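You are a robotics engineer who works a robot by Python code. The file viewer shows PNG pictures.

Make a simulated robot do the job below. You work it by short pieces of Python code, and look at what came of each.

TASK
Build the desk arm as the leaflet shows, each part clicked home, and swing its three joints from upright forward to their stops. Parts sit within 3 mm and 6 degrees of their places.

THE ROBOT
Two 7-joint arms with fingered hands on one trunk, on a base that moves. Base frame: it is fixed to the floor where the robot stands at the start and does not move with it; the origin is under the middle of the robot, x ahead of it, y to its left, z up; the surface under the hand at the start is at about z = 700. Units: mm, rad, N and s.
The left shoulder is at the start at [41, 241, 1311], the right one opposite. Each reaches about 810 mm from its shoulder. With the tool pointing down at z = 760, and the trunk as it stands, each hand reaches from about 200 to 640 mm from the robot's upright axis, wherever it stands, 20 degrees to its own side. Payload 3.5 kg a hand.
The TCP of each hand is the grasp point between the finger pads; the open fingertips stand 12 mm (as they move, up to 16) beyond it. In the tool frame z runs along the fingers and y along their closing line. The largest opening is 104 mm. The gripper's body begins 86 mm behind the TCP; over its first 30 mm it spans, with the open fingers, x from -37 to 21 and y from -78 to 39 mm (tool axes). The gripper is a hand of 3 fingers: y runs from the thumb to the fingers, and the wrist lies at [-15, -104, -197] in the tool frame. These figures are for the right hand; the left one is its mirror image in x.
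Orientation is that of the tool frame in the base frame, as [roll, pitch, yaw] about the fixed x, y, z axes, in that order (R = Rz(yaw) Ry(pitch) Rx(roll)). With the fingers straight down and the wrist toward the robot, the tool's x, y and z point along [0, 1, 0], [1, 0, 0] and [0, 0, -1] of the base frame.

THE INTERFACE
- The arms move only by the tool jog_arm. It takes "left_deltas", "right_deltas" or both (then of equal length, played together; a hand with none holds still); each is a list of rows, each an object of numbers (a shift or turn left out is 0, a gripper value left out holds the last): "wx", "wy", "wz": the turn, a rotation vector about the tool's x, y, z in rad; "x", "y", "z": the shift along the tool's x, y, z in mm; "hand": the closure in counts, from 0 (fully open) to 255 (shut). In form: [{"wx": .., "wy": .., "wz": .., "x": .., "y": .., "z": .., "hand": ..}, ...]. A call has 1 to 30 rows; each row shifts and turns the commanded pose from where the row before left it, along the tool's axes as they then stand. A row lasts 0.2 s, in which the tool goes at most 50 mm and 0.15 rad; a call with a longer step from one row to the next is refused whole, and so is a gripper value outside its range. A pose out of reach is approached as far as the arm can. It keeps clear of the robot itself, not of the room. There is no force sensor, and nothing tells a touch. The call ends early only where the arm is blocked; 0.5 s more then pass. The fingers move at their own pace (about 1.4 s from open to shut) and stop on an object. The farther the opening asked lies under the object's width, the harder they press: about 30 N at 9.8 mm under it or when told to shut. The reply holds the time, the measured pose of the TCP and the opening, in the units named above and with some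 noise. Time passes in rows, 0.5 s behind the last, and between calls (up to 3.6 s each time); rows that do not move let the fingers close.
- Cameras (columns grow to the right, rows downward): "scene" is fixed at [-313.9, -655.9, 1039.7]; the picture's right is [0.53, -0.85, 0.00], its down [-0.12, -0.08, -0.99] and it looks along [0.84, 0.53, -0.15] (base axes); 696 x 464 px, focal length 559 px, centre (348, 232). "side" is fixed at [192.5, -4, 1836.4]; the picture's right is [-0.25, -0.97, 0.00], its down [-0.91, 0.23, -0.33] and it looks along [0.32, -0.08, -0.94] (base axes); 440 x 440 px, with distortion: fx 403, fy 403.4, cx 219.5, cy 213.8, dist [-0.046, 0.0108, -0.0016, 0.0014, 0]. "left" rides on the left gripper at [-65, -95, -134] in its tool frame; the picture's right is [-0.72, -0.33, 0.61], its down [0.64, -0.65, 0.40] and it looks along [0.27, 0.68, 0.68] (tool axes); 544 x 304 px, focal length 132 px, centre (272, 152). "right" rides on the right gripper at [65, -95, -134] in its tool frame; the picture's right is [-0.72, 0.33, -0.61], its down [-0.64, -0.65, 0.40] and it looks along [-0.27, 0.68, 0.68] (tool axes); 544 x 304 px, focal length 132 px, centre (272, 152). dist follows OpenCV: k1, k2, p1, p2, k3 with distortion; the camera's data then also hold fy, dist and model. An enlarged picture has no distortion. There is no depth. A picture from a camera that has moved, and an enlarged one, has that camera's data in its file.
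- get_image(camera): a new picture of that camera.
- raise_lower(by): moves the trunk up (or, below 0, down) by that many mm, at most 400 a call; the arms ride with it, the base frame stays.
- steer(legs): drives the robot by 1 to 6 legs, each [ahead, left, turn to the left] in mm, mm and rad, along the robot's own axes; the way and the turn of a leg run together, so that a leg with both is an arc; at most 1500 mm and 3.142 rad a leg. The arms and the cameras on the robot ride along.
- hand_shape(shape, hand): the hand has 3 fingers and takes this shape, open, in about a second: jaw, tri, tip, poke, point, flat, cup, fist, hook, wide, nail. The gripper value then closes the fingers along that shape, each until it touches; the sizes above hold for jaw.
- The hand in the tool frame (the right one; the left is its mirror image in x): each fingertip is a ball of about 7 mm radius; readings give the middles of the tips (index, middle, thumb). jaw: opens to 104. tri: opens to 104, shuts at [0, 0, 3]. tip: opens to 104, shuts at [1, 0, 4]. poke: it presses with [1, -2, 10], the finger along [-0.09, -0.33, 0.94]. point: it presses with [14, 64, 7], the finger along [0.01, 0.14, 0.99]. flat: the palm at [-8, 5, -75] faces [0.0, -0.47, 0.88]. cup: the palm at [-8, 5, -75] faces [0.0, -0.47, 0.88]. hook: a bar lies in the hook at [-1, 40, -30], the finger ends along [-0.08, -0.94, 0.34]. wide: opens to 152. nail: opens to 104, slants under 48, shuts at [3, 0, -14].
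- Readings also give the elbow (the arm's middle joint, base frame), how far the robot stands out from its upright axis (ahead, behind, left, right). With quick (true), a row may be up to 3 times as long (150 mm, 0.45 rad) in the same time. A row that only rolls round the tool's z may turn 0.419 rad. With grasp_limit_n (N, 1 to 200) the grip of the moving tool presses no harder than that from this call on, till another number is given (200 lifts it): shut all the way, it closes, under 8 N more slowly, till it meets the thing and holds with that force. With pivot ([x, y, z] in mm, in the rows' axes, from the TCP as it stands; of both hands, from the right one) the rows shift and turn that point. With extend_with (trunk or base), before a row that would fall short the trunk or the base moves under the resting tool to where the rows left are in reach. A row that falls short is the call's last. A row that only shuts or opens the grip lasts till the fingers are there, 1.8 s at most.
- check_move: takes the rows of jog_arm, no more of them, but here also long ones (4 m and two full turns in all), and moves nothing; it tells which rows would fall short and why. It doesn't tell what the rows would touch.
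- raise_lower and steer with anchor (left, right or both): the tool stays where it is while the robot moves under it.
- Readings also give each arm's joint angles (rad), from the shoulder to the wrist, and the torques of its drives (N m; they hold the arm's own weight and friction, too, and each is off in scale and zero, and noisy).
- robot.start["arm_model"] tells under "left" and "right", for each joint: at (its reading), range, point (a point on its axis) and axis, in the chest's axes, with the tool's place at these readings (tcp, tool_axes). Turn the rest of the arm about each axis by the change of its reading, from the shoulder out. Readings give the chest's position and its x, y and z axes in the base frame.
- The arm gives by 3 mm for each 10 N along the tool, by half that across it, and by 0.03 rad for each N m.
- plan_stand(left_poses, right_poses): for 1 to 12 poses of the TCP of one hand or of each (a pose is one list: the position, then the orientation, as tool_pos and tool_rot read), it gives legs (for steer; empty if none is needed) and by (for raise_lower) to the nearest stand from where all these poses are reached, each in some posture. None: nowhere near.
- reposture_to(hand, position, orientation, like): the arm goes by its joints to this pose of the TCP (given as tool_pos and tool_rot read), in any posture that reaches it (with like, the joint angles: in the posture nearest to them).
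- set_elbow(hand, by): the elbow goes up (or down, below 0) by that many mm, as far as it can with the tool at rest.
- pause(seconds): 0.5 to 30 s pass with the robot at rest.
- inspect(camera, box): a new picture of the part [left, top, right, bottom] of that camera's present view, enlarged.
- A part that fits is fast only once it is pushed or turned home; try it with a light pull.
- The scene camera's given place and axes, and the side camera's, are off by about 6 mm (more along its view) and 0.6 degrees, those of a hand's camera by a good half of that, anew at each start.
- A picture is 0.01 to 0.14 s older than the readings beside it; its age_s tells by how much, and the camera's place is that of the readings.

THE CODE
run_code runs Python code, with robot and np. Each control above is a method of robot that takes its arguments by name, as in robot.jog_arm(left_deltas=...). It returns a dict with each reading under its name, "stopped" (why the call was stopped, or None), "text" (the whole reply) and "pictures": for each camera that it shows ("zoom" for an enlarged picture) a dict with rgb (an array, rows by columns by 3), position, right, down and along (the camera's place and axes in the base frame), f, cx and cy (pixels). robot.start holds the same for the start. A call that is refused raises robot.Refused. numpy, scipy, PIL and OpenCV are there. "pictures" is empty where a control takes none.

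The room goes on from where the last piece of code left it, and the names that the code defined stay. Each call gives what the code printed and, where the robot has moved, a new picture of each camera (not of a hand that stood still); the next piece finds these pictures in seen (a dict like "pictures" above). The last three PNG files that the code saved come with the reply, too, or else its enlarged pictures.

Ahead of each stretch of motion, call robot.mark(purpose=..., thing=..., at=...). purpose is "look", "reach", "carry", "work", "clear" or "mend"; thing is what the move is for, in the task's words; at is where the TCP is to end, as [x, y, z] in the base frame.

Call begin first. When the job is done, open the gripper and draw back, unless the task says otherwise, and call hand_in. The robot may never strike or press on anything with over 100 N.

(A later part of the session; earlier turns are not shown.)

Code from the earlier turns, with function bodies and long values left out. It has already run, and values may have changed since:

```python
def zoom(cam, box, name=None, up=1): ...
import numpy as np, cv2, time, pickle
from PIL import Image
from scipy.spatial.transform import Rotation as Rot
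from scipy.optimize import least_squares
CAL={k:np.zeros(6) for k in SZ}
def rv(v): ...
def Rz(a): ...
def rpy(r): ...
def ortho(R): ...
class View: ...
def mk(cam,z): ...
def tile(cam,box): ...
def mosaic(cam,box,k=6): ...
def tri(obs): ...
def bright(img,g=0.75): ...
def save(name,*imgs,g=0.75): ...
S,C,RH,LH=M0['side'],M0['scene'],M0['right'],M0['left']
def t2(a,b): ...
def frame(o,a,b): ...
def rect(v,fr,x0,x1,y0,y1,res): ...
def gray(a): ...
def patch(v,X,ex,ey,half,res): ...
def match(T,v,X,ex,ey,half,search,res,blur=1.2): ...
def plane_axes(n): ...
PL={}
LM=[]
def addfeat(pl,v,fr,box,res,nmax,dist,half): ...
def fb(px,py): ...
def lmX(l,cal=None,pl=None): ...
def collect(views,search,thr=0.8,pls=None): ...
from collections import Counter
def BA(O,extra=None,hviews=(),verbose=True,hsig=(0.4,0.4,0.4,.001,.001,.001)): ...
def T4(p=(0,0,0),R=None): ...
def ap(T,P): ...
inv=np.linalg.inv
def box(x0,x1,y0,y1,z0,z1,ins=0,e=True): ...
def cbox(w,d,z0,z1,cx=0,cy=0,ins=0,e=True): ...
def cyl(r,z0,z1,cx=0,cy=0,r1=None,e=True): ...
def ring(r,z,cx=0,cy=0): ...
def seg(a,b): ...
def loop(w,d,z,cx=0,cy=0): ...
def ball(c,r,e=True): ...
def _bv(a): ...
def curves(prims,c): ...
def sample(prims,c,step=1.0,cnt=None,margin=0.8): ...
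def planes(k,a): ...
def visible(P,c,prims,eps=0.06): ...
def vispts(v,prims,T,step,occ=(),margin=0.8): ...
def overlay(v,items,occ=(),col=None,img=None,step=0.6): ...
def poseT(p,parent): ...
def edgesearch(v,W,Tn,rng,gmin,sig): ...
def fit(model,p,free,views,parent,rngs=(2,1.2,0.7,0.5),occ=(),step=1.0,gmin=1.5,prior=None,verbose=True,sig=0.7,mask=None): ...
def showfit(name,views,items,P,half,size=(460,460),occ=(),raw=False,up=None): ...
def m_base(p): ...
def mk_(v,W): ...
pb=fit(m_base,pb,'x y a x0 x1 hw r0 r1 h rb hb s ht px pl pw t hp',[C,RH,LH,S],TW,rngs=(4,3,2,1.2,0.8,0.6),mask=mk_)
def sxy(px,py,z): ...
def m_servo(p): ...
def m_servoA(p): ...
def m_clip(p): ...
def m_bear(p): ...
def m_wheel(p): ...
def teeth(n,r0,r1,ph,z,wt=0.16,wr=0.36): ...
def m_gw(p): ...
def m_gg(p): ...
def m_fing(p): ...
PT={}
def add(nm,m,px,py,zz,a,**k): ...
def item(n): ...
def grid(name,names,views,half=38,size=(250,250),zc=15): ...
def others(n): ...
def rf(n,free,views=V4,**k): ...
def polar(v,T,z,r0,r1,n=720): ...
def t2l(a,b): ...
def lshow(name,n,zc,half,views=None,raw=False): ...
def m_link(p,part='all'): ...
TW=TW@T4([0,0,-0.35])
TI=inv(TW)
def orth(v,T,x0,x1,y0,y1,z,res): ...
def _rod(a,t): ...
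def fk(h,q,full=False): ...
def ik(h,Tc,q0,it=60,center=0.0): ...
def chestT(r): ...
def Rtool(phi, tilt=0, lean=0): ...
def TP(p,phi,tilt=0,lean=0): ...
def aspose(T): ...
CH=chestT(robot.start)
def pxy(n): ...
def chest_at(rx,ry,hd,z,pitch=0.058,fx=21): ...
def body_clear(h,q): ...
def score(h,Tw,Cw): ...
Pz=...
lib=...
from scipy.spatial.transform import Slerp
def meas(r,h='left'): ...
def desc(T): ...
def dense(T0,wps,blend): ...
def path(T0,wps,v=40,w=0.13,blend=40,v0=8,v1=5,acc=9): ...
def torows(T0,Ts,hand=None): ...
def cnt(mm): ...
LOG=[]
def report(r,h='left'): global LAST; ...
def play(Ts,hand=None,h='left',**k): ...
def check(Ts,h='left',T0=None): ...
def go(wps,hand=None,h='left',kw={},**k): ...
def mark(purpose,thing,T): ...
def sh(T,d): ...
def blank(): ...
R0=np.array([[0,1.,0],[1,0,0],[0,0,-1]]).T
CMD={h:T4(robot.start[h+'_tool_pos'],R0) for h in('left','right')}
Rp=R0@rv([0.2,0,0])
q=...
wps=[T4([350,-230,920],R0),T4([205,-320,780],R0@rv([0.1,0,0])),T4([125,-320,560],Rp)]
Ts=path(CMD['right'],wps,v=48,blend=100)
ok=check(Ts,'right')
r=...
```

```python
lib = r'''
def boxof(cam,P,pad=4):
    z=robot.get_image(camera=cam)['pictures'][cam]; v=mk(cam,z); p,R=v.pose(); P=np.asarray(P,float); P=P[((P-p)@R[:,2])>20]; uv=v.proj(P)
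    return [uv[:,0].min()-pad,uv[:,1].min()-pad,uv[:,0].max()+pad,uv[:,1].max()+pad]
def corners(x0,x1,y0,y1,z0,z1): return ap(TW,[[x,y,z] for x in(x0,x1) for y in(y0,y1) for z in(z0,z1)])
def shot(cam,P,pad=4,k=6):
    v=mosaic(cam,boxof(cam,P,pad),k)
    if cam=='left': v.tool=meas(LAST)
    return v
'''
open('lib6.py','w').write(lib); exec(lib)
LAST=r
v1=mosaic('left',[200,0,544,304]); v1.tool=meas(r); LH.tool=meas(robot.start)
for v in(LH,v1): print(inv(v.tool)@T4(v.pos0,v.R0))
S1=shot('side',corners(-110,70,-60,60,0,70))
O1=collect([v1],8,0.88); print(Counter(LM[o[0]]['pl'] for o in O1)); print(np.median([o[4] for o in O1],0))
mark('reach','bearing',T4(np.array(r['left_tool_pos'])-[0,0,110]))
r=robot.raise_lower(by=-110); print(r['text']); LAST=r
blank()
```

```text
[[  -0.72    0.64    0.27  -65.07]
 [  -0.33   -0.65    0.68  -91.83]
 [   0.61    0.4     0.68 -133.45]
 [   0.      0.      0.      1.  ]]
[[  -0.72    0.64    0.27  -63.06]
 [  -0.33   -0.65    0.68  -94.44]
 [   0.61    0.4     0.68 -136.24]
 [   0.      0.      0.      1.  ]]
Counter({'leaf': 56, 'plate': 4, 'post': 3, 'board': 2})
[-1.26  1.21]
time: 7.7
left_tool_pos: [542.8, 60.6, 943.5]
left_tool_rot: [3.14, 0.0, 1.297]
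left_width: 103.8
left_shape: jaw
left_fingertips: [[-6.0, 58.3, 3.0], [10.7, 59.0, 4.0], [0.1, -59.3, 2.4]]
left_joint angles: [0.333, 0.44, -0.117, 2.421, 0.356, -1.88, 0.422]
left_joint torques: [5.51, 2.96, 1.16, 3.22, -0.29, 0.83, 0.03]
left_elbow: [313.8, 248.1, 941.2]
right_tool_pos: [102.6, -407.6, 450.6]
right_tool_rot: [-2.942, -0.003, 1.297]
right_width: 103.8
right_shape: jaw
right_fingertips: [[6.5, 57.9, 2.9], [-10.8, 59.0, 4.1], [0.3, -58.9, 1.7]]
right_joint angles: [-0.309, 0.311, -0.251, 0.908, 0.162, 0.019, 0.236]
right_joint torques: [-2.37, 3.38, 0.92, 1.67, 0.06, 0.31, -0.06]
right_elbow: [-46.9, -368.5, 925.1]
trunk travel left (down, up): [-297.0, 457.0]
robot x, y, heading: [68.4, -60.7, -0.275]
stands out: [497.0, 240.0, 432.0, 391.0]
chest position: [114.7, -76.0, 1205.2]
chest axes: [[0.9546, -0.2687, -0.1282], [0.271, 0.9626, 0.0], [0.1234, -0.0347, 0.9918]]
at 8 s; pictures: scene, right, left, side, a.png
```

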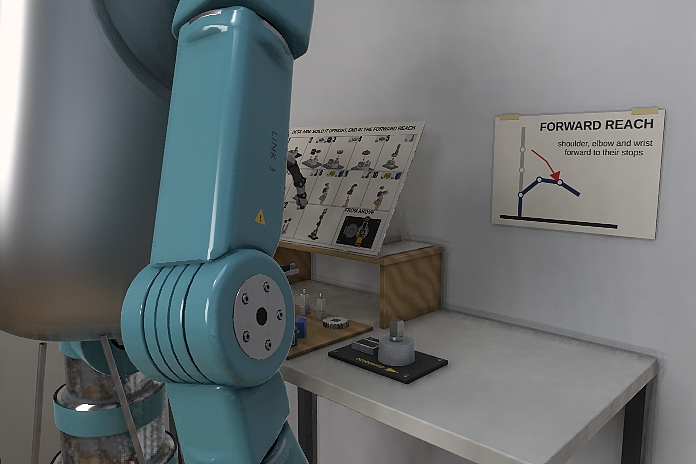

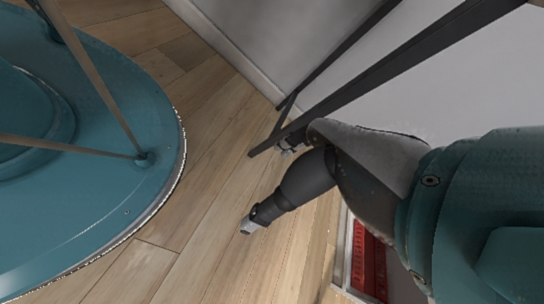

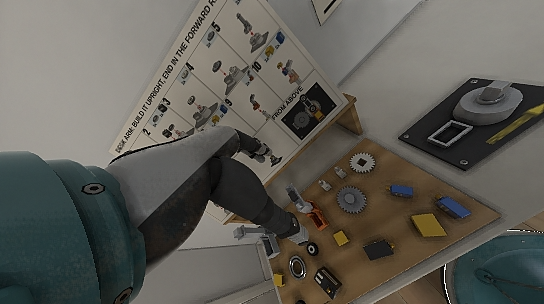

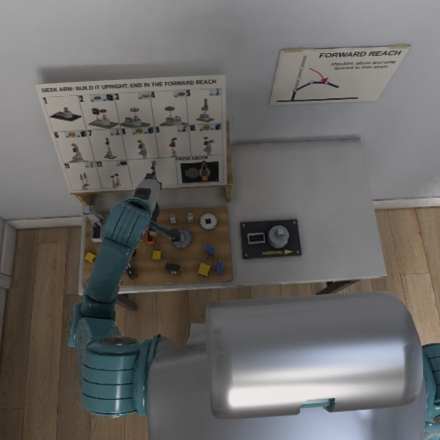

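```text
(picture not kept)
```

```python
A=[]
for i in range(6):
    r=robot.pause(seconds=0.5); z=robot.get_image(camera='left')['pictures']['left']
    T=chestT(r)@fk('left',r['left_joint angles'])
    A.append(np.r_[r['left_tool_pos'],np.array(r['left_tool_rot'])%(2*np.pi)*1000,z['position'],z['along']*1000,T[:3,3],r['chest position']])
    print(A[-1], r['left_joint angles'], r['left_joint torques'])
LAST=r
v2=mosaic('left',[200,0,544,304]); v2.tool=meas(r)
blank()
```

```text
[ 542.7    60.6   943.2  3142.19    0.   1297.    434.8    26.7  1076.    731.5    71.6  -678.    542.65   61.11  942.32  115.    -76.1  1205.1 ] [0.333, 0.44, -0.117, 2.421, 0.358, -1.881, 0.422] [5.82, 2.76, 1.41, 3.57, -0.2, 0.73, 0.05]
[ 542.6    60.5   943.2  3142.19    0.   1297.    434.7    26.7  1075.9   731.5    71.5  -678.    542.83   60.97  942.46  115.    -76.1  1205.1 ] [0.333, 0.44, -0.117, 2.421, 0.358, -1.88, 0.422] [5.94, 3.01, 1.42, 3.51, -0.21, 0.73, 0.06]
[ 542.6    60.5   943.1  3142.19    0.   1297.    434.7    26.7  1075.9   731.5    71.5  -678.    542.83   60.97  942.46  115.    -76.1  1205.1 ] [0.333, 0.44, -0.117, 2.421, 0.358, -1.88, 0.422] [5.9, 3.27, 1.42, 3.46, -0.21, 0.73, 0.06]
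[ 542.6    60.5   943.1  3142.19    0.   1297.    434.8    26.7  1075.9   731.5    71.5  -678.    542.83   60.97  942.46  115.    -76.1  1205.1 ] [0.333, 0.44, -0.117, 2.421, 0.358, -1.88, 0.422] [5.89, 3.28, 1.39, 3.52, -0.21, 0.72, 0.06]
[ 542.6    60.5   943.1  3142.19    0.   1297.    434.8    26.7  1075.8   731.5    71.5  -678.    542.83   60.97  942.46  115.    -76.1  1205.1 ] [0.333, 0.44, -0.117, 2.421, 0.358, -1.88, 0.422] [5.91, 3.15, 1.36, 3.43, -0.2, 0.73, 0.07]
[ 542.6    60.5   943.   3142.19    0.   1297.    434.8    26.7  1075.8   731.5    71.6  -678.    542.82   61.01  942.45  115.    -76.1  1205.1 ] [0.333, 0.44, -0.117, 2.421, 0.358, -1.88, 0.421] [5.93, 3.16, 1.41, 3.54, -0.21, 0.73, 0.04]
at 11 s; pictures: scene, side, a.png
```

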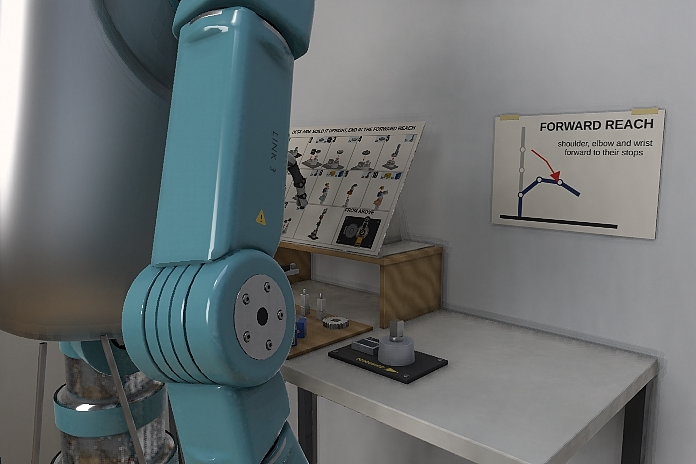

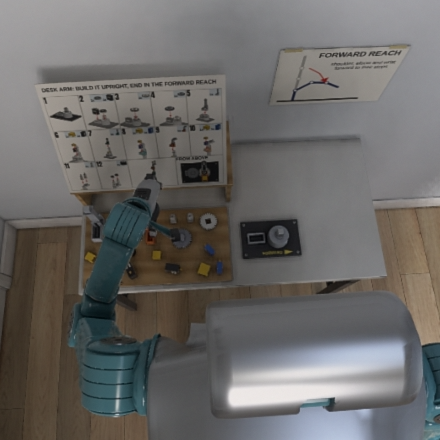

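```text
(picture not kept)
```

```python
lib = r'''
def m_board(p): return [box(p['x0'],p['x1'],p['y0'],p['y1'],-8,0)]
def statics(skip=()): return [item(n) for n in PT if n not in skip]+[(m_base(pb),poseT(pb,TW)),(m_board(pbd),poseT(pbd,TW))]
def lmT(l):
    if 'T' not in l:
        l['X']=lmX(l); l['ax']=plane_axes(PL[l['pl']][1]); l['T']=patch(l['ref'],l['X'],*l['ax'],l['half'],l['res'])
    return l
def localize(v,skip=(),occ=(),rngs=(1.0,0.6),search=8,edges=True,verbose=True):
    obs=[]; D=[]
    def solve():
        def res(x,det=False):
            c=CAL[v.cam]+x; R=[]
            R.append((v.proj(np.array([o[0] for o in obs]),c)-np.array([o[1] for o in obs])).ravel()*(789/v.f)/0.4*min(1,np.sqrt(40/len(obs))) if obs else np.zeros(0))
            R.append(np.concatenate([((v.proj(W,c)-q)*n).sum(1)*w for W,q,n,w in D])*(789/v.f)/0.8 if D else np.zeros(0))
            if det: return R
            return np.concatenate(R+[(x-ex0)/np.array([3,3,3,.004,.004,.004])])
        s=least_squares(res,v.ex,x_scale=[1,1,1,.003,.003,.003],loss='cauchy',f_scale=1.0); v.ex=s.x; return res(s.x,True),s
    ex0=v.ex.copy()
    for srch in(search,2.5):
        obs=[]
        for l in LM:
            if l['pl']=='post': continue
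            l=lmT(l); m=match(l['T'],v,l['X'],*l['ax'],l['half'],srch,l['res'])
            if m and m[1]>0.86: obs.append((l['X'],m[0]))
        if len(obs)>2: R,s=solve()
    if edges:
        its=statics(skip); c=v.pose()[0]; G=[]
        for i,(pr,T) in enumerate(its):
            near=[it for j,it in enumerate(its) if j!=i and (i>=len(its)-2 or np.linalg.norm(it[1][:3,3]-T[:3,3])<170)]
            W,Tn,_,ok,_=vispts(v,pr,T,2.5,near+list(occ)); ok&=((W-c)@v.pose()[1][:,2])>40
            if ok.sum()>3: G.append((W[ok],Tn[ok]))
        for rng in rngs:
            D=[]
            for W,Tn in G:
                q,n,w,g,pxmm=edgesearch(v,W,Tn,rng,2.5,0.7)
                if g.sum()>3: D.append((W[g],q[g],n[g],w[g]*0.5))
            R,s=solve()
    sd=np.sqrt(np.diag(inv(s.jac.T@s.jac)))
    if verbose: print('loc: %d pts %.2f, %d edges %.2f; sd'%(len(obs),np.median(abs(R[0]))*0.4 if len(obs) else 0,len(R[1]),np.median(abs(R[1]))*0.8 if len(R[1]) else 0),sd[:3],'ex',v.ex[:3],np.degrees(v.ex[3:]))
    return v
def camT(v): return T4(*v.pose())
'''
open('lib7.py','w').write(lib); exec(lib)
pbd=dict(x=0,y=0,z=0,x0=-560,x1=-140,y0=-115,y1=105)
pbd=fit(m_board,pbd,'x0 x1 y0 y1',[S,C,RH,LH],TW,rngs=(8,5,2,1),step=4)
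pb=fit(m_base,pb,'x y z x0 x1 hw h hb ht px hp',[C,LH,S1],TW,rngs=(1,0.6))
for n in PT:
    if n[0]!='L':
        for k in('h','hh','h0','h1','h2'):
            if k in PT[n][1] and n not in('b1','b2'): PT[n][1][k]+=0.35
t=time.time()
for v in(LH,v1,v2):
    localize(v); X=inv(v.tool)@camT(v); print(X[:3,3],np.degrees(Rot.from_matrix(X[:3,:3]).as_rotvec()))
print(time.time()-t)
blank()
```

```text
{'x0': -559.51, 'x1': -140.55, 'y0': -113.62, 'y1': 104.43} [('side', 376, 0.23), ('scene', 427, 0.24), ('right', 399, 0.25), ('left', 405, 0.17)]
{'x': -0.0, 'y': 0.02, 'z': 0.4, 'x0': -104.26, 'x1': 64.3, 'hw': 54.05, 'h': 31.8, 'hb': 40.06, 'ht': 64.97, 'px': -62.48, 'hp': 11.43} [('scene', 1746, 0.11), ('left', 1385, 0.14), ('side', 2079, 0.18)]
loc: 87 pts 0.06, 4574 edges 0.14; sd [0.09 0.16 0.06] ex [ 0.08  0.05 -0.09] [-0.   -0.01 -0.01]
[ -65.74  -87.85 -132.82] [ -39.32  -48.55 -133.9 ]
loc: 63 pts 0.07, 3892 edges 0.18; sd [0.08 0.1  0.07] ex [ 1.99 -0.22  1.56] [ 0.06 -0.04  0.09]
[ -64.83  -89.78 -133.43] [ -39.22  -48.5  -133.83]
loc: 44 pts 0.09, 3569 edges 0.18; sd [0.05 0.07 0.03] ex [ 1.79 -2.68  0.88] [-0.06 -0.02  0.15]
[ -65.08  -88.86 -131.52] [ -39.22  -48.55 -133.81]
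7.2836973667144775
at 11 s; pictures: a.png
```

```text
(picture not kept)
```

```python
CMD['left']=T4(LAST['left_tool_pos'],Rz(1.297-np.pi/2)@R0); print(desc(CMD['left']))
CMD['right']=meas(LAST,'right')
bx,by=pxy('bear'); T=TP([bx,by,45],50)
mark('reach','bearing',TP([bx,by,12],50))
r=go([TP([bx+10,by-8,170],58),T],hand={1:cnt(58)},blend=80)
print(r['left_fingertips'],r['left_joint angles'],r['left_elbow'])
v3=mosaic('left',[130,0,544,304]); v3.tool=meas(r); localize(v3)
X=inv(v3.tool)@camT(v3); print(X[:3,3],np.degrees(Rot.from_matrix(X[:3,:3]).as_rotvec()))
def tips(r,rad=7): return [ball(c,rad) for c in r['left_fingertips']]
S3=shot('side',corners(bx-80,bx+80,by-80,by+80,0,120))
showfit('a.png',[v3,S3],[(tips(r),meas(r)),item('bear')],ap(TW,[bx,by,30]),75,(700,700));
```

```text
[-320.15   24.76  234.9 ] phi 85.03 lean 0.00 tilt 0.00
t 13.5 [-480.96  -30.62   43.6 ] phi 50.26 lean 0.03 tilt -0.23 | off [-0.82 -0.04 -1.4 ] [-0.17 -0.15  0.26] | w 57.5 
[[-6.1, 36.3, 4.4], [10.7, 35.5, 4.3], [0.2, -37.4, 2.7]] [-0.229, 0.557, 0.38, 1.813, 1.114, -1.182, -0.869] [184.2, 330.1, 957.2]
loc: 23 pts 0.13, 2973 edges 0.23; sd [0.05 0.05 0.04] ex [ 1.69 -2.69  1.53] [0.01 0.03 0.12]
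[ -66.94  -88.46 -132.7 ] [ -39.23  -48.63 -133.86]
at 13 s; pictures: scene, left, side, a.png
```

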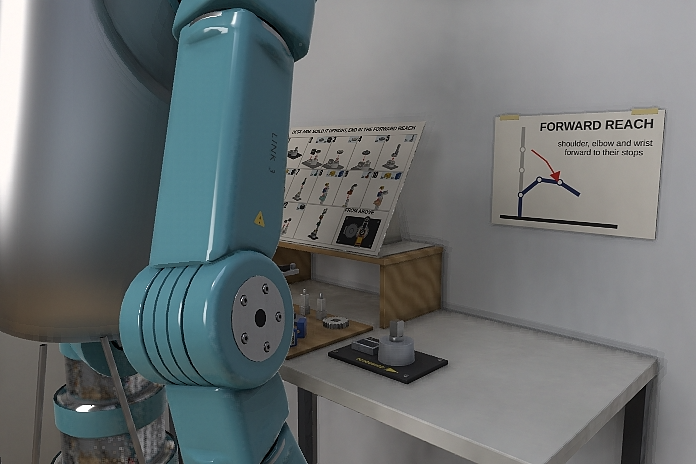

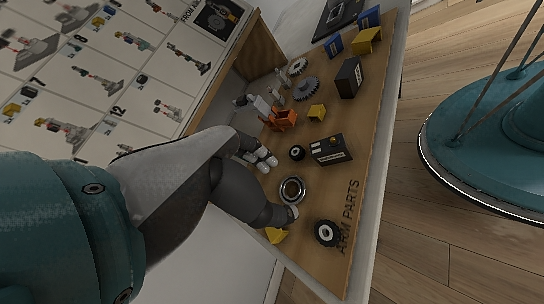

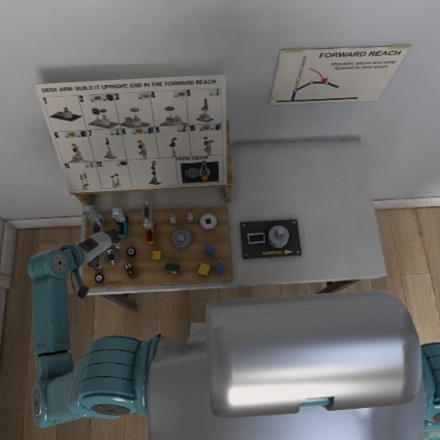

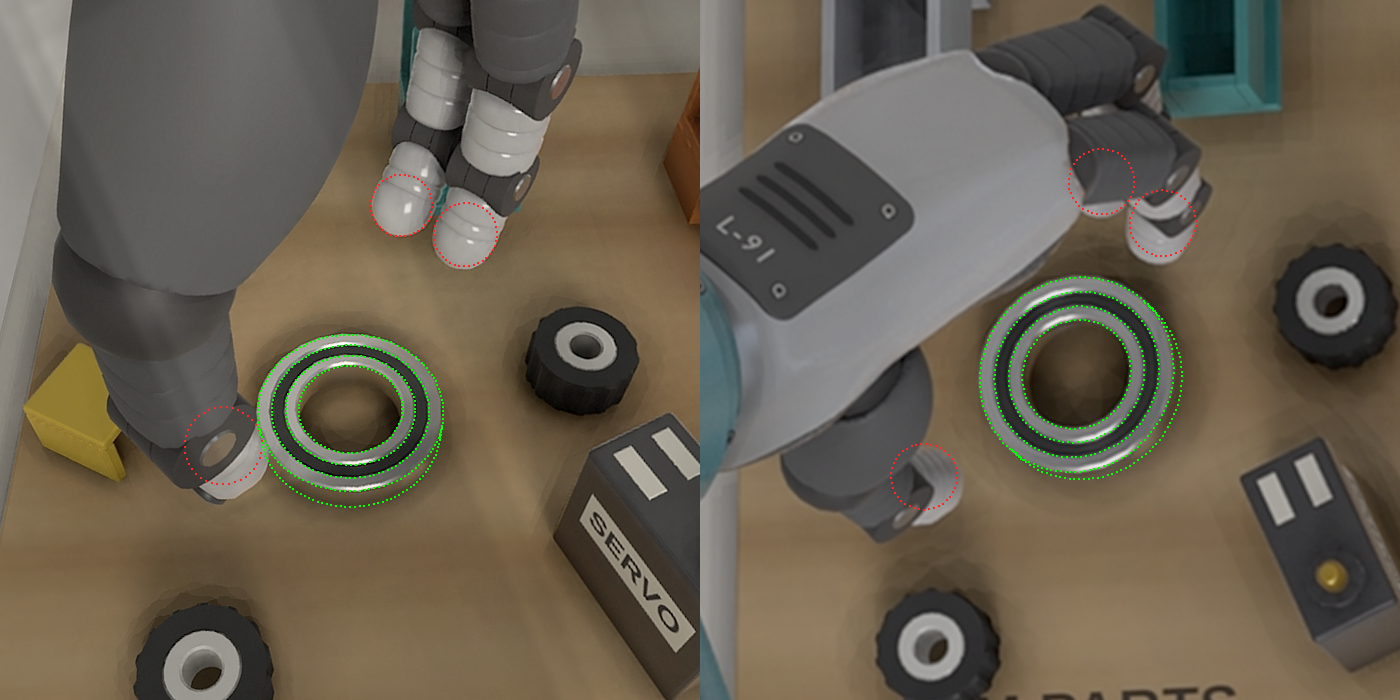

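```python
RX=Rot.from_matrix([ (inv(v.tool)@camT(v))[:3,:3] for v in(LH,v1,v2,v3)]).mean().as_matrix()
ft=np.array(r['left_fingertips'])
def m_tips(p): return [ball(ft[0],p['r']),ball(ft[1],p['r']),ball(ft[2],p['r'])]
Tm=meas(r)
def mtip(v,W):
    L=ap(inv(Tm),W); out=np.zeros(len(L),bool)
    for i,c in enumerate(ft):
        d=L-c; near=np.linalg.norm(d,axis=1)<8.6
        if i==1 and v.cam=='side': continue
        ax=np.array([0,-0.45,0.9]) if i<2 else np.array([0,0.8,0.5])
        out|=near&(d@ax>(-1 if i<2 else 1))
    return out
p=fit(m_tips,dict(x=0.7,y=-0.7,z=1.0,r=7),'x y z r',[v3,S3],Tm,rngs=(1.8,1.2,0.8,0.5),mask=mtip,step=0.5)
Tt=poseT(p,Tm); print(desc(Tt)); Xc=inv(Tt)@camT(v3); print(Xc[:3,3])
showfit('a.png',[v3,S3],[(m_tips(p),Tt)],Tt[:3,3],52,(700,700));
```

```text
{'x': -0.78, 'y': -1.81, 'z': -0.91, 'r': 6.94} [('left', 83, 0.1), ('side', 52, 0.17)]
[-481.51  -32.5    44.52] phi 50.26 lean 0.03 tilt -0.23
[ -66.16  -86.66 -131.79]
at 13 s; pictures: a.png
```

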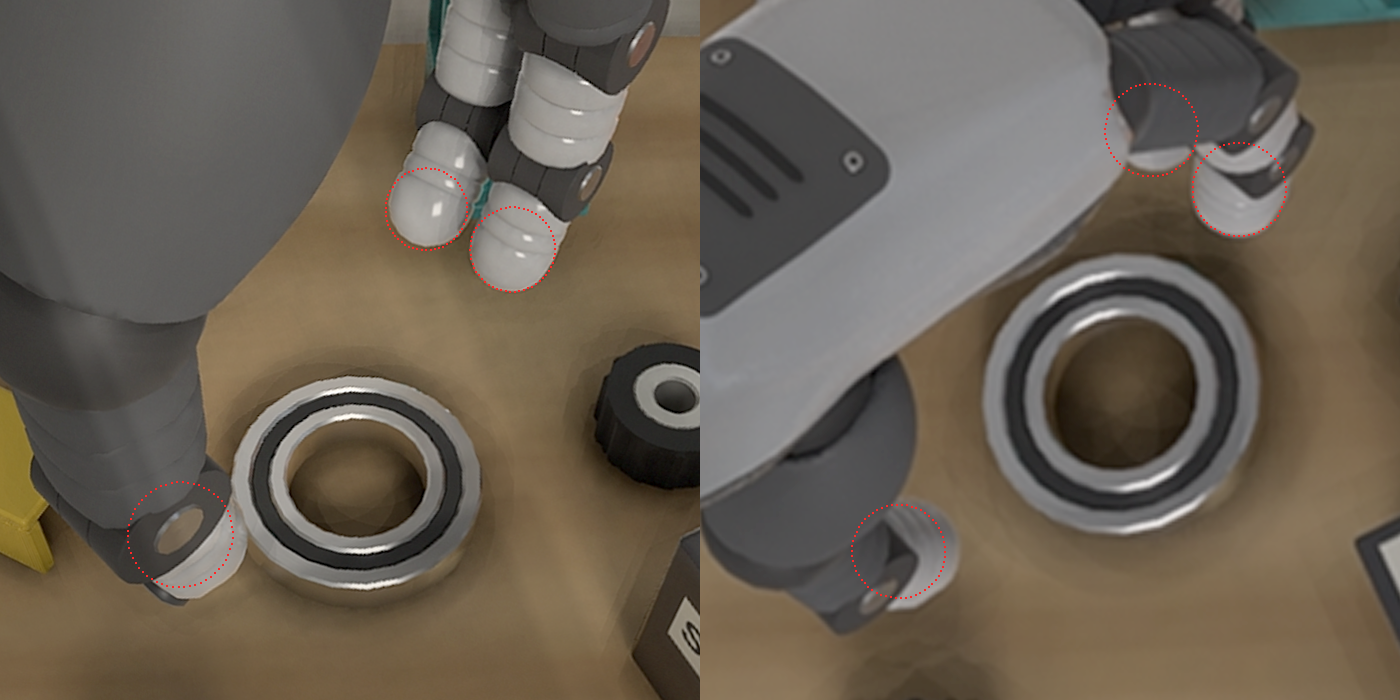

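```python
XC=T4(Xc[:3,3],RX)
lib = r'''
def toolof(v): return camT(v)@inv(XC)
CORR=[np.eye(4)]   # true tool = bias (a shift and a small turn) applied to the commanded one
BIAS=dict(d=np.zeros(3),R=np.eye(3))
def setbias(Ttrue,Tcmd=None):
    Tcmd=CMD['left'] if Tcmd is None else Tcmd
    BIAS['d']=Ttrue[:3,3]-Tcmd[:3,3]; BIAS['R']=Ttrue[:3,:3]@Tcmd[:3,:3].T
    print('true',desc(Ttrue),'bias',TW[:3,:3].T@BIAS['d'],np.degrees(TW[:3,:3].T@Rot.from_matrix(BIAS['R']).as_rotvec()))
def cm(T): return T4(T[:3,3]-BIAS['d'],BIAS['R'].T@T[:3,:3])
def grip(c,**k): return play([CMD['left']],hand={0:c},**k)
def handview(half=130,ctr=None):
    T=meas(LAST); c=T[:3,3] if ctr is None else ctr
    v=mosaic('left',[150,0,470,304]); v.tool=T
    Tc=T@XC; Tc[:3,3]+=RB[0]                     # start from the tool's reading
    v.ex=np.r_[v.R0.T@(Tc[:3,3]-v.pos0),Rot.from_matrix(v.R0.T@Tc[:3,:3]).as_rotvec()]-CAL['left']
    return v
def handocc(T,r=None):
    ft=np.array((r or LAST)['left_fingertips']); L=[]
    for i,c in enumerate(ft):
        if i<2: pts=[(c,7.5),(c+[0,7,-12],9),(c+[0,12,-25],10),(c+[0,14,-40],11)]
        else: pts=[(c,10),(c+[0,-8,-6],11),(c+[0,-10,-20],13),(c*[1,.7,1]+[0,-14,-35],16),(c*[1,.5,1]+[0,-16,-52],21)]
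        L+=[ball(a,b,False) for a,b in pts]
    L+=[ball([0,-25,-75],30,False),ball([5,10,-90],30,False)]
    return (L,T)
def relocate(v,skip=(),occ=(),**k):
    localize(v,skip=skip,occ=[handocc(toolof(v))]+list(occ),**k); T=toolof(v); RB[0]=T[:3,3]-v.tool[:3,3]; v.true=T
    print('true - reading',TW[:3,:3].T@RB[0],np.degrees(TW[:3,:3].T@Rot.from_matrix(T[:3,:3]@v.tool[:3,:3].T).as_rotvec())); return T
'''
open('lib8.py','w').write(lib); exec(lib)
RB=[toolof(v3)[:3,3]-v3.tool[:3,3]]
setbias(toolof(v3))
G=TP([bx,by,12.0],50)@T4([-1.5,-0.3,0])
mark('reach','bearing',G)
r=go([cm(sh(G,[0,0,18])),cm(G)],v=14,v0=5,v1=2,acc=4,blend=10)
r=grip(255,grasp_limit_n=20); print(r['left_fingertips'])
v4=handview(); T=relocate(v4,skip=['bear']); print(desc(T))
p=fit(m_bear,PT['bear'][1],'x y',[v4],TW,occ=[handocc(T)])
print('in tool',ap(inv(T),poseT(p,TW)[:3,3]))
showfit('a.png',[v4],[(m_bear(p),poseT(p,TW)),(tips(r),T)],T[:3,3],55,(800,700));
```

```text
true [-481.38  -32.47   44.55] phi 50.26 lean -0.01 tilt -0.27 bias [-1.25 -1.89 -0.45] [-0.16 -0.21  0.26]
t 14.7 [-476.66  -30.21   12.  ] phi 49.62 lean -0.26 tilt 0.40 | off [ 1.27 -0.32 -0.45] [ 0.3  -0.08 -0.12] | w 57.4 
t 15.6 [-477.01  -29.97   12.2 ] phi 49.74 lean -0.03 tilt 0.11 | off [ 0.92 -0.09 -0.25] [-0.06 -0.15 -0.  ] | w 41.4 
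[[-6.3, 26.3, 4.5], [10.3, 25.3, 3.4], [0.7, -30.4, 3.4]]
loc: 9 pts 0.15, 2296 edges 0.25; sd [0.05 0.05 0.04] ex [ 1.94 -2.2   1.98] [ 0.07 -0.04  0.04]
true - reading [-1.76 -1.54  0.58] [0.1  0.16 0.02]
[-478.77  -31.51   12.78] phi 49.75 lean -0.00 tilt 0.30
{'x': -480.76, 'y': -31.04} [('left', 263, 0.09)]
in tool [ 1.76 -0.93 12.79]
at 16 s; pictures: scene, left, side, a.png
```

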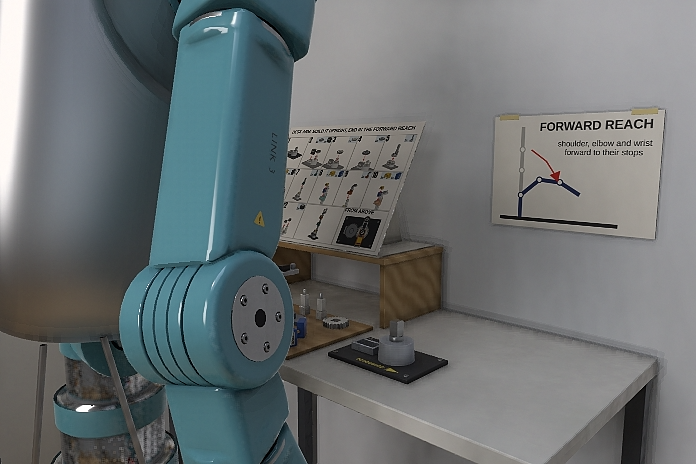

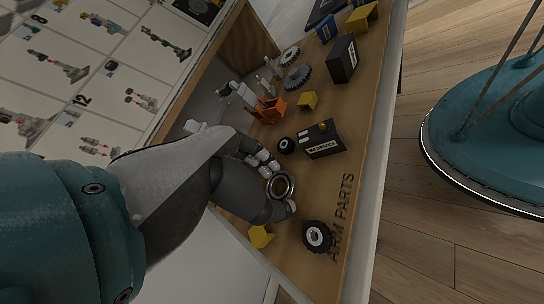

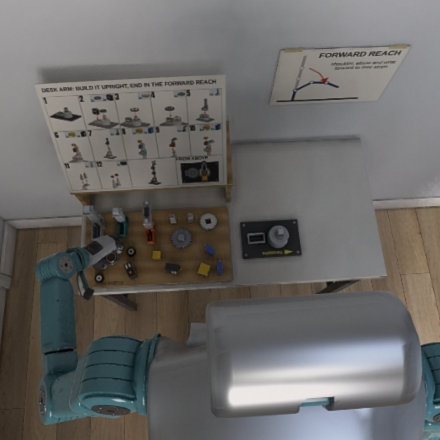

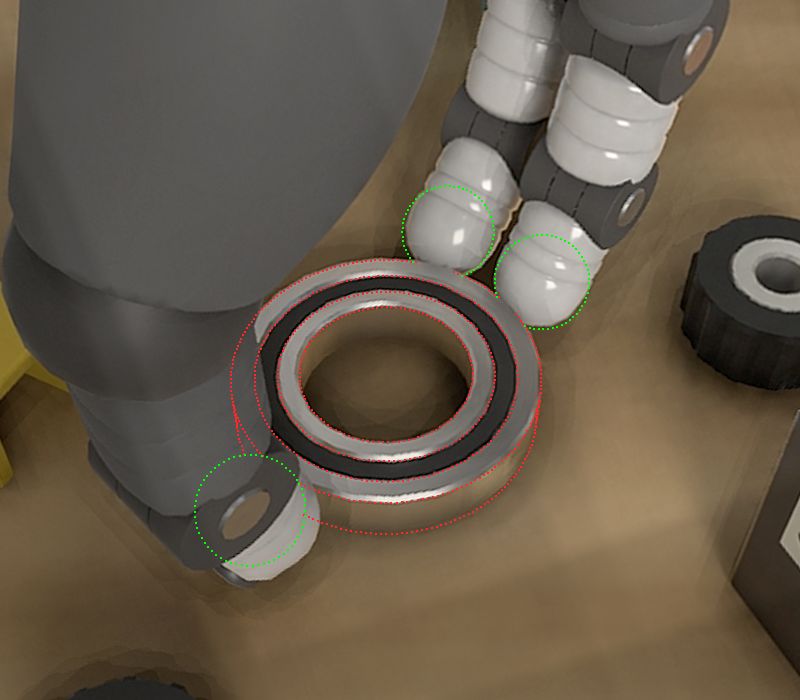

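```python
lib = r'''
def tp(Tw,p=None):
    # pose in the world -> parameters in the table frame
    L=TI@Tw; q=dict(p or {}); z=L[:3,2]; ax=np.cross([0,0,1.],z); s=np.linalg.norm(ax); w=ax/max(s,1e-12)*np.arcsin(min(s,1))
    R=rv(w).T@L[:3,:3]; q.update(x=L[0,3],y=L[1,3],z=L[2,3],rx=np.degrees(w[0]),ry=np.degrees(w[1]),a=np.degrees(np.arctan2(R[1,0],R[0,0]))); return q
def pstr(p): return ' '.join('%s %.2f'%(k,p.get(k,0)) for k in('x','y','z','rx','ry','a'))
HOLD={}
def sethold(n,Ttool,Tpart): HOLD.update(n=n,T=inv(Ttool)@Tpart); print('in tool',HOLD['T'][:3,3])
def toolfor(x,y,z,a): return TW@T4([x,y,z],Rz(np.radians(a)))@inv(HOLD['T'])
def nearview(P,half=45):
    v=mosaic('left',boxof('left',np.array(P)+np.array([[a,b,c] for a in(-1,1) for b in(-1,1) for c in(-1,1)])*half,2)); v.tool=meas(LAST)
    Tc=v.tool@XC; Tc[:3,3]+=RB[0]
    v.ex=np.r_[v.R0.T@(Tc[:3,3]-v.pos0),Rot.from_matrix(v.R0.T@Tc[:3,:3]).as_rotvec()]-CAL['left']; return v
def inhand(free='x y z rx ry',rngs=(2,1.2,0.7,0.5),model=None,**k):
    # the held part against the hand camera alone
    n=HOLD['n']; T=meas(LAST); v=nearview((T@HOLD['T'])[:3,3],30); T=toolof(v); m=model or PT[n][0]
    p0=tp(T@HOLD['T'],PT[n][1]); p=fit(m,p0,free,[v],TW,rngs=rngs,occ=[handocc(T)],verbose=False,**k)
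    d={k_:round(p[k_]-p0[k_],2) for k_ in free.split()}; print('slip',d); return v,p,d
'''
open('lib9.py','w').write(lib); exec(lib)
sethold('bear',T,poseT(p,TW)); setbias(T); a0=0
H=toolfor(0,0,69,0)
mark('carry','bearing onto the shaft',toolfor(0,0,32.3,0))
r=go([sh(CMD['left'],[0,0,16])],v=8,v0=4,v1=6)
v,p,d=inhand(); blank()
if abs(d['z'])<3 and r['left_width']>38:
    c=ap(TI,CMD['left'][:3,3])
    r=go([cm(TP([c[0]+5,c[1]-12,100],50)),cm(sh(H,[-70,-25,30])),cm(sh(H,[0,0,14])),cm(H)],blend=[50,60,12],v=45,v1=3)
    v5=handview(); T=relocate(v5,skip=['bear'],occ=[(m_bear(PT['bear'][1]),toolof(v5)@HOLD['T'])])
    C5=shot('scene',corners(-40,40,-40,40,20,130))
    occ=[handocc(T),(m_base(pb),poseT(pb,TW))]
    p=fit(m_bear,tp(T@HOLD['T'],PT['bear'][1]),'x y z rx ry',[v5,C5],TW,occ=occ)
    showfit('a.png',[v5,C5],[(m_bear(p),poseT(p,TW)),(m_base(pb),poseT(pb,TW)),(tips(r),T)],ap(TW,[0,0,68]),55,(700,640));
```

```text
in tool [ 1.76 -0.93 12.79]
true [-478.77  -31.51   12.78] phi 49.75 lean -0.00 tilt 0.30 bias [-0.84 -1.63  0.33] [0.04 0.02 0.01]
t 16.7 [-477.88  -30.75   26.7 ] phi 49.74 lean -0.09 tilt 0.11 | off [ 0.05 -0.86 -1.75] [-0.02 -0.18 -0.  ] | w 27.3 
slip {'x': np.float64(-0.42), 'y': np.float64(0.94), 'z': np.float64(-1.5), 'rx': np.float64(-0.48), 'ry': np.float64(4.4)}
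at 17 s; pictures: scene, left, side, a.png
```

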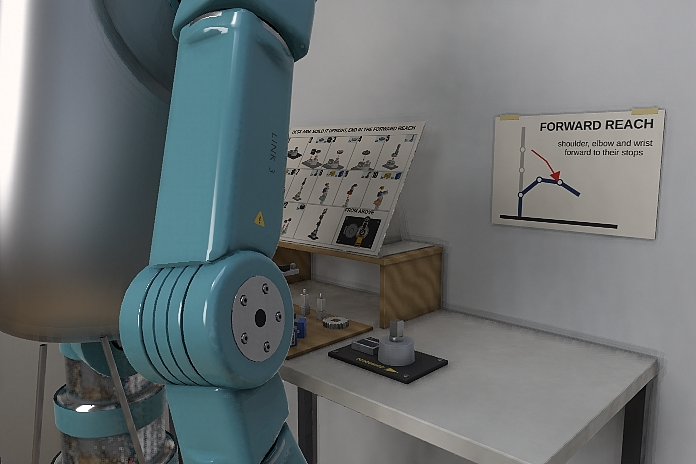

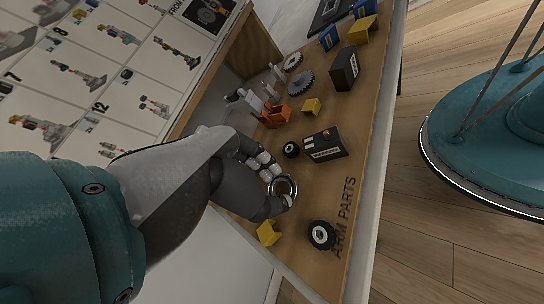

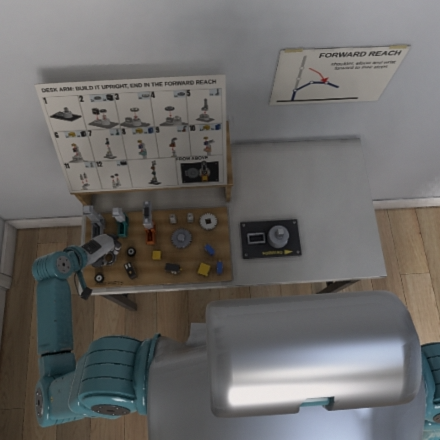

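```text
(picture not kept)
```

```python
print(LAST['left_fingertips'])
v5=handview(); T=relocate(v5,skip=['bear']); print(desc(T))
S5=shot('side',corners(bx-60,bx+60,by-60,by+60,0,60))
p=fit(m_bear,PT['bear'][1],'x y',[v5],TW,occ=[handocc(T)],rngs=(3,2,1,.6))
showfit('a.png',[v5,S5],[(m_bear(p),poseT(p,TW)),(tips(LAST),T)],ap(TW,[bx,by,12]),50,(700,640));
```

```text
[[-6.4, 19.8, 2.8], [11.2, 19.0, 2.7], [1.4, -22.0, 2.7]]
loc: 11 pts 0.08, 2463 edges 0.23; sd [0.05 0.05 0.04] ex [ 1.8  -2.74  2.  ] [ 0.05 -0.04  0.09]
true - reading [-1.35 -1.94  1.44] [0.08 0.17 0.04]
[-479.23  -32.68   28.14] phi 49.78 lean -0.05 tilt 0.29
{'x': -480.4, 'y': -29.51} [('left', 213, 0.27)]
at 17 s; pictures: a.png
```

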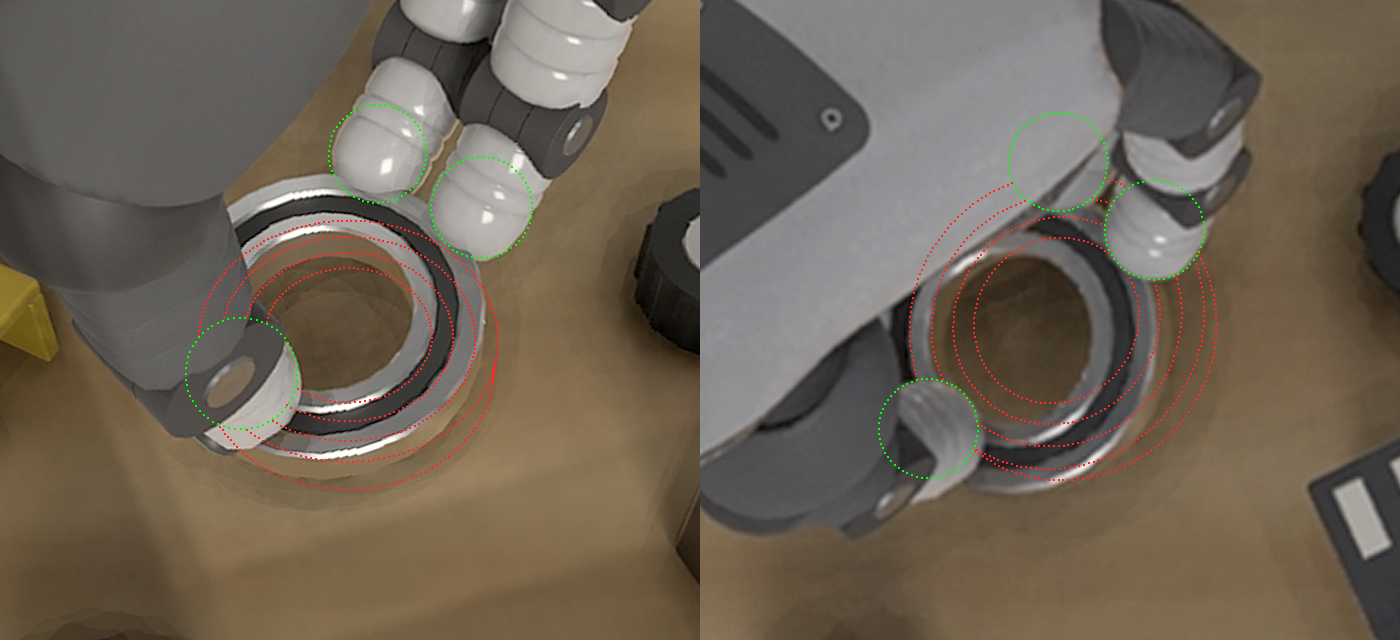

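```python
best=[]
for rx,ry,z in[(0,0,8),(10,-10,6),(-10,10,6),(10,10,6),(-10,-10,6),(0,0,12)]:
    p0=dict(PT['bear'][1],x=-485,y=-32,z=z,rx=rx,ry=ry)
    p=fit(m_bear,p0,'x y z rx ry',[v5,S5],TW,occ=[handocc(T)],rngs=(3,2,1.5,1,.6),prior=dict(rx=30,ry=30)); best.append(p)
p=best[0]
showfit('a.png',[v5,S5],[(m_bear(p),poseT(p,TW)),(tips(LAST),T)],ap(TW,[bx,by,12]),50,(700,640));
print(LAST['left_joint torques'])
```

```text
{'x': -486.71, 'y': -33.36, 'z': 12.17, 'rx': 6.27, 'ry': 15.09} [('left', 197, 0.19), ('side', 225, 0.16)]
{'x': -485.43, 'y': -31.51, 'z': 7.09, 'rx': 14.26, 'ry': -0.23} [('left', 178, 0.21), ('side', 238, 0.17)]
{'x': -484.62, 'y': -31.37, 'z': 6.37, 'rx': -6.73, 'ry': 9.61} [('left', 189, 0.22), ('side', 195, 0.37)]
{'x': -485.77, 'y': -33.06, 'z': 10.7, 'rx': 13.6, 'ry': 26.1} [('left', 186, 0.23), ('side', 193, 0.44)]
{'x': -486.73, 'y': -32.39, 'z': 10.42, 'rx': -0.81, 'ry': 0.17} [('left', 185, 0.09), ('side', 182, 0.31)]
{'x': -484.21, 'y': -33.11, 'z': 13.54, 'rx': -2.21, 'ry': -1.65} [('left', 174, 0.17), ('side', 179, 0.3)]
[2.22, 7.53, 2.44, 4.24, 0.48, 0.42, 0.01]
at 17 s; pictures: a.png
```

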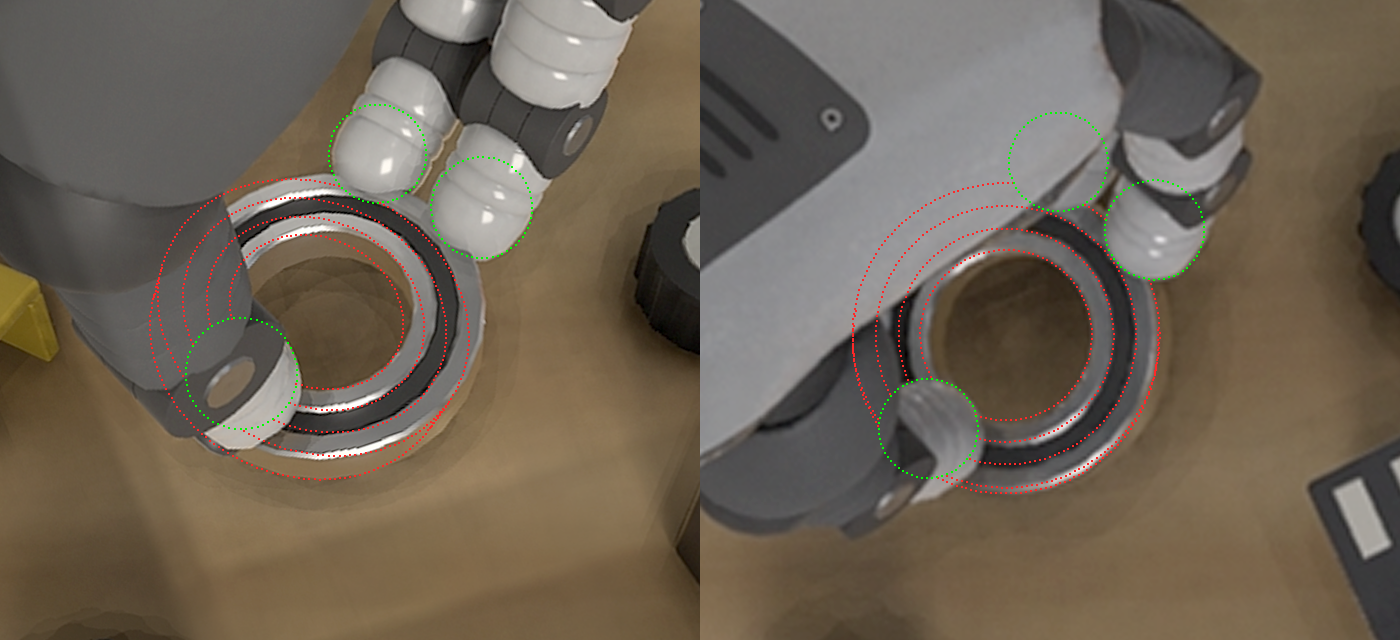

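```python
wa=v5.look(ap(TW,[bx,by,12]),50,(700,640)); wb=S5.look(ap(TW,[bx,by,12]),50,(700,640),up=TW[:3,1])
pa=[(255,220),(300,205),(345,207),(425,245),(447,300),(435,355),(400,395),(345,420),(305,420)]
pb_=[(1050-700,225),(1095-700,250),(1122-700,300),(1126-700,350),(1110-700,405),(1075-700,445),(1030-700,463),(990-700,460),(903-700,330)]
def res(x):
    T_=poseT(dict(x=x[0],y=x[1],z=x[2],rx=x[3],ry=x[4]),TW); R=[]
    for w,pts in((wa,pa),(wb,pb_)):
        Q=w.onplane(np.array(pts,float),ap(T_,[0,0,7.6]),T_[:3,2]); R.append(np.linalg.norm(ap(inv(T_),Q)[:,:2],axis=1)-16.9)
    return np.concatenate(R)
for x0 in([-485,-32,6,0,0],[-485,-32,6,20,-10],[-485,-32,6,-10,-20]):
    s=least_squares(res,x0); print(s.x,np.abs(s.fun).max())
p=dict(PT['bear'][1],**dict(zip('x y z rx ry'.split(),s.x)))
p=fit(m_bear,p,'x y z rx ry',[v5,S5],TW,occ=[handocc(T)],rngs=(.8,.6))
Tb=poseT(p,TW); print('tips in bearing',ap(inv(Tb)@T,LAST['left_fingertips']))
showfit('a.png',[v5,S5],[(m_bear(p),poseT(p,TW)),(tips(LAST),T)],ap(TW,[bx,by,12]),50,(700,640));
```

```text
[-483.44  -34.47   13.74    8.08    0.55] 0.9483272356373043
[-483.44  -34.47   13.74    8.08    0.55] 0.9483391095002318
[-483.44  -34.47   13.74    8.08    0.55] 0.9483225368033104
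{'x': -483.82, 'y': -33.79, 'z': 13.35, 'rx': 9.37, 'ry': -0.72} [('left', 240, 0.11), ('side', 245, 0.12)]
tips in bearing [[ 22.39  13.87   9.57]
 [  8.42  24.53   8.18]
 [-10.53 -12.6   14.46]]
at 17 s; pictures: a.png
```

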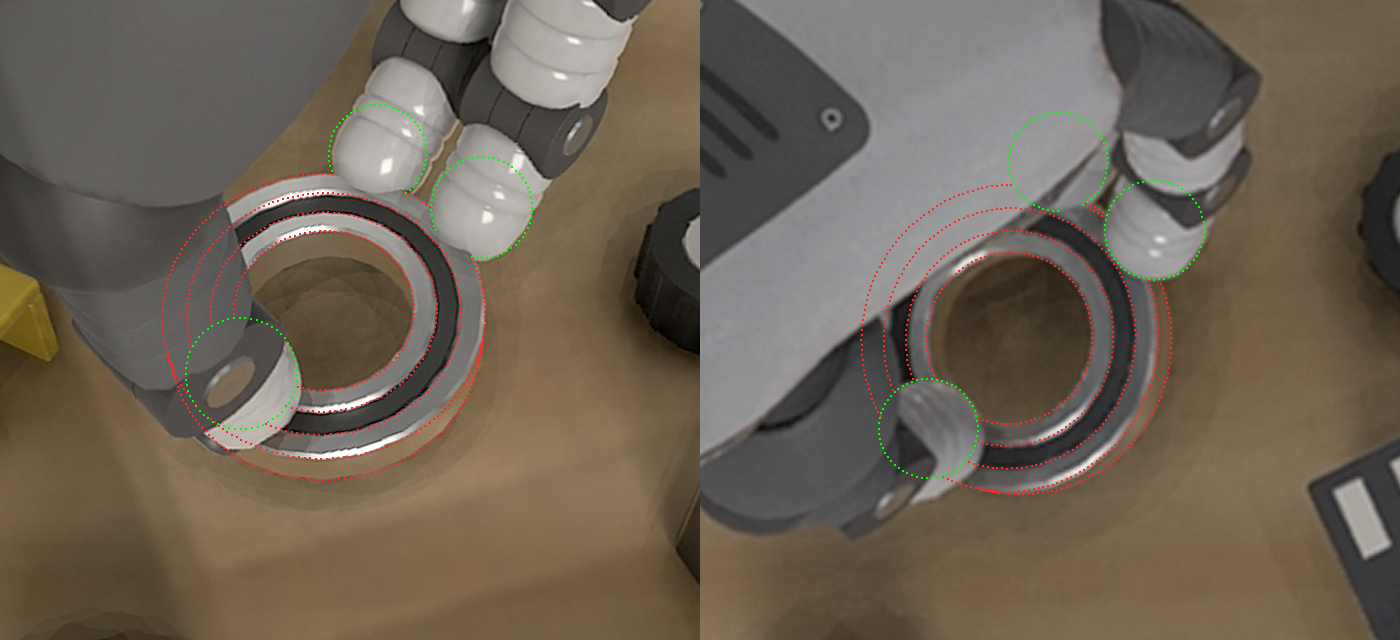

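```python
sethold('bear',T,Tb); setbias(T)
D=toolfor(bx,by,-0.3,0); print(desc(D))
mark('mend','bearing: set down to grip anew',D)
r=go([cm(D)],v=6,w=0.06,v0=3,v1=2,acc=3)
r=grip(cnt(56))
v6=handview(); T=relocate(v6,skip=['bear']); print(desc(T),r['left_fingertips'])
p=fit(m_bear,PT['bear'][1],'x y',[v6],TW,occ=[handocc(T)],rngs=(3,2,1,.6))
showfit('a.png',[v6],[(m_bear(p),poseT(p,TW)),(tips(LAST),T)],ap(TW,[bx,by,12]),55,(900,800));
```

```text
in tool [ 2.71 -3.82 14.8 ]
true [-479.23  -32.68   28.14] phi 49.78 lean -0.05 tilt 0.29 bias [-1.3  -2.8  -0.31] [ 0.06 -0.02  0.03]
[-475.37  -27.08   14.06] phi 49.41 lean 7.56 tilt -5.23
t 18.0 [-473.25  -25.09   14.5 ] phi 49.14 lean 7.33 tilt -5.13 | off [ 0.81 -0.8   0.13] [ 0.3  -0.09 -0.25] | w 18.6 
t 19.4 [-476.24  -23.82   16.2 ] phi 49.43 lean 7.28 tilt -5.13 | off [-2.18  0.46  1.83] [ 0.34 -0.13  0.04] | w 58.0 
loc: 1 pts 6.44, 676 edges 0.29; sd [0.16 0.12 0.13] ex [ 1.22 -1.78  0.86] [ 0.24 -0.19  0.1 ]
true - reading [-1.34 -1.92  0.89] [ 0.29 -0.06  0.02]
[-477.58  -25.74   17.09] phi 49.47 lean 7.02 tilt -4.99 [[-5.6, 37.2, 4.0], [11.7, 35.4, 2.0], [0.8, -36.3, 2.3]]
{'x': -482.58, 'y': -31.15} [('left', 98, 0.3)]
at 19 s; pictures: scene, left, side, a.png
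```

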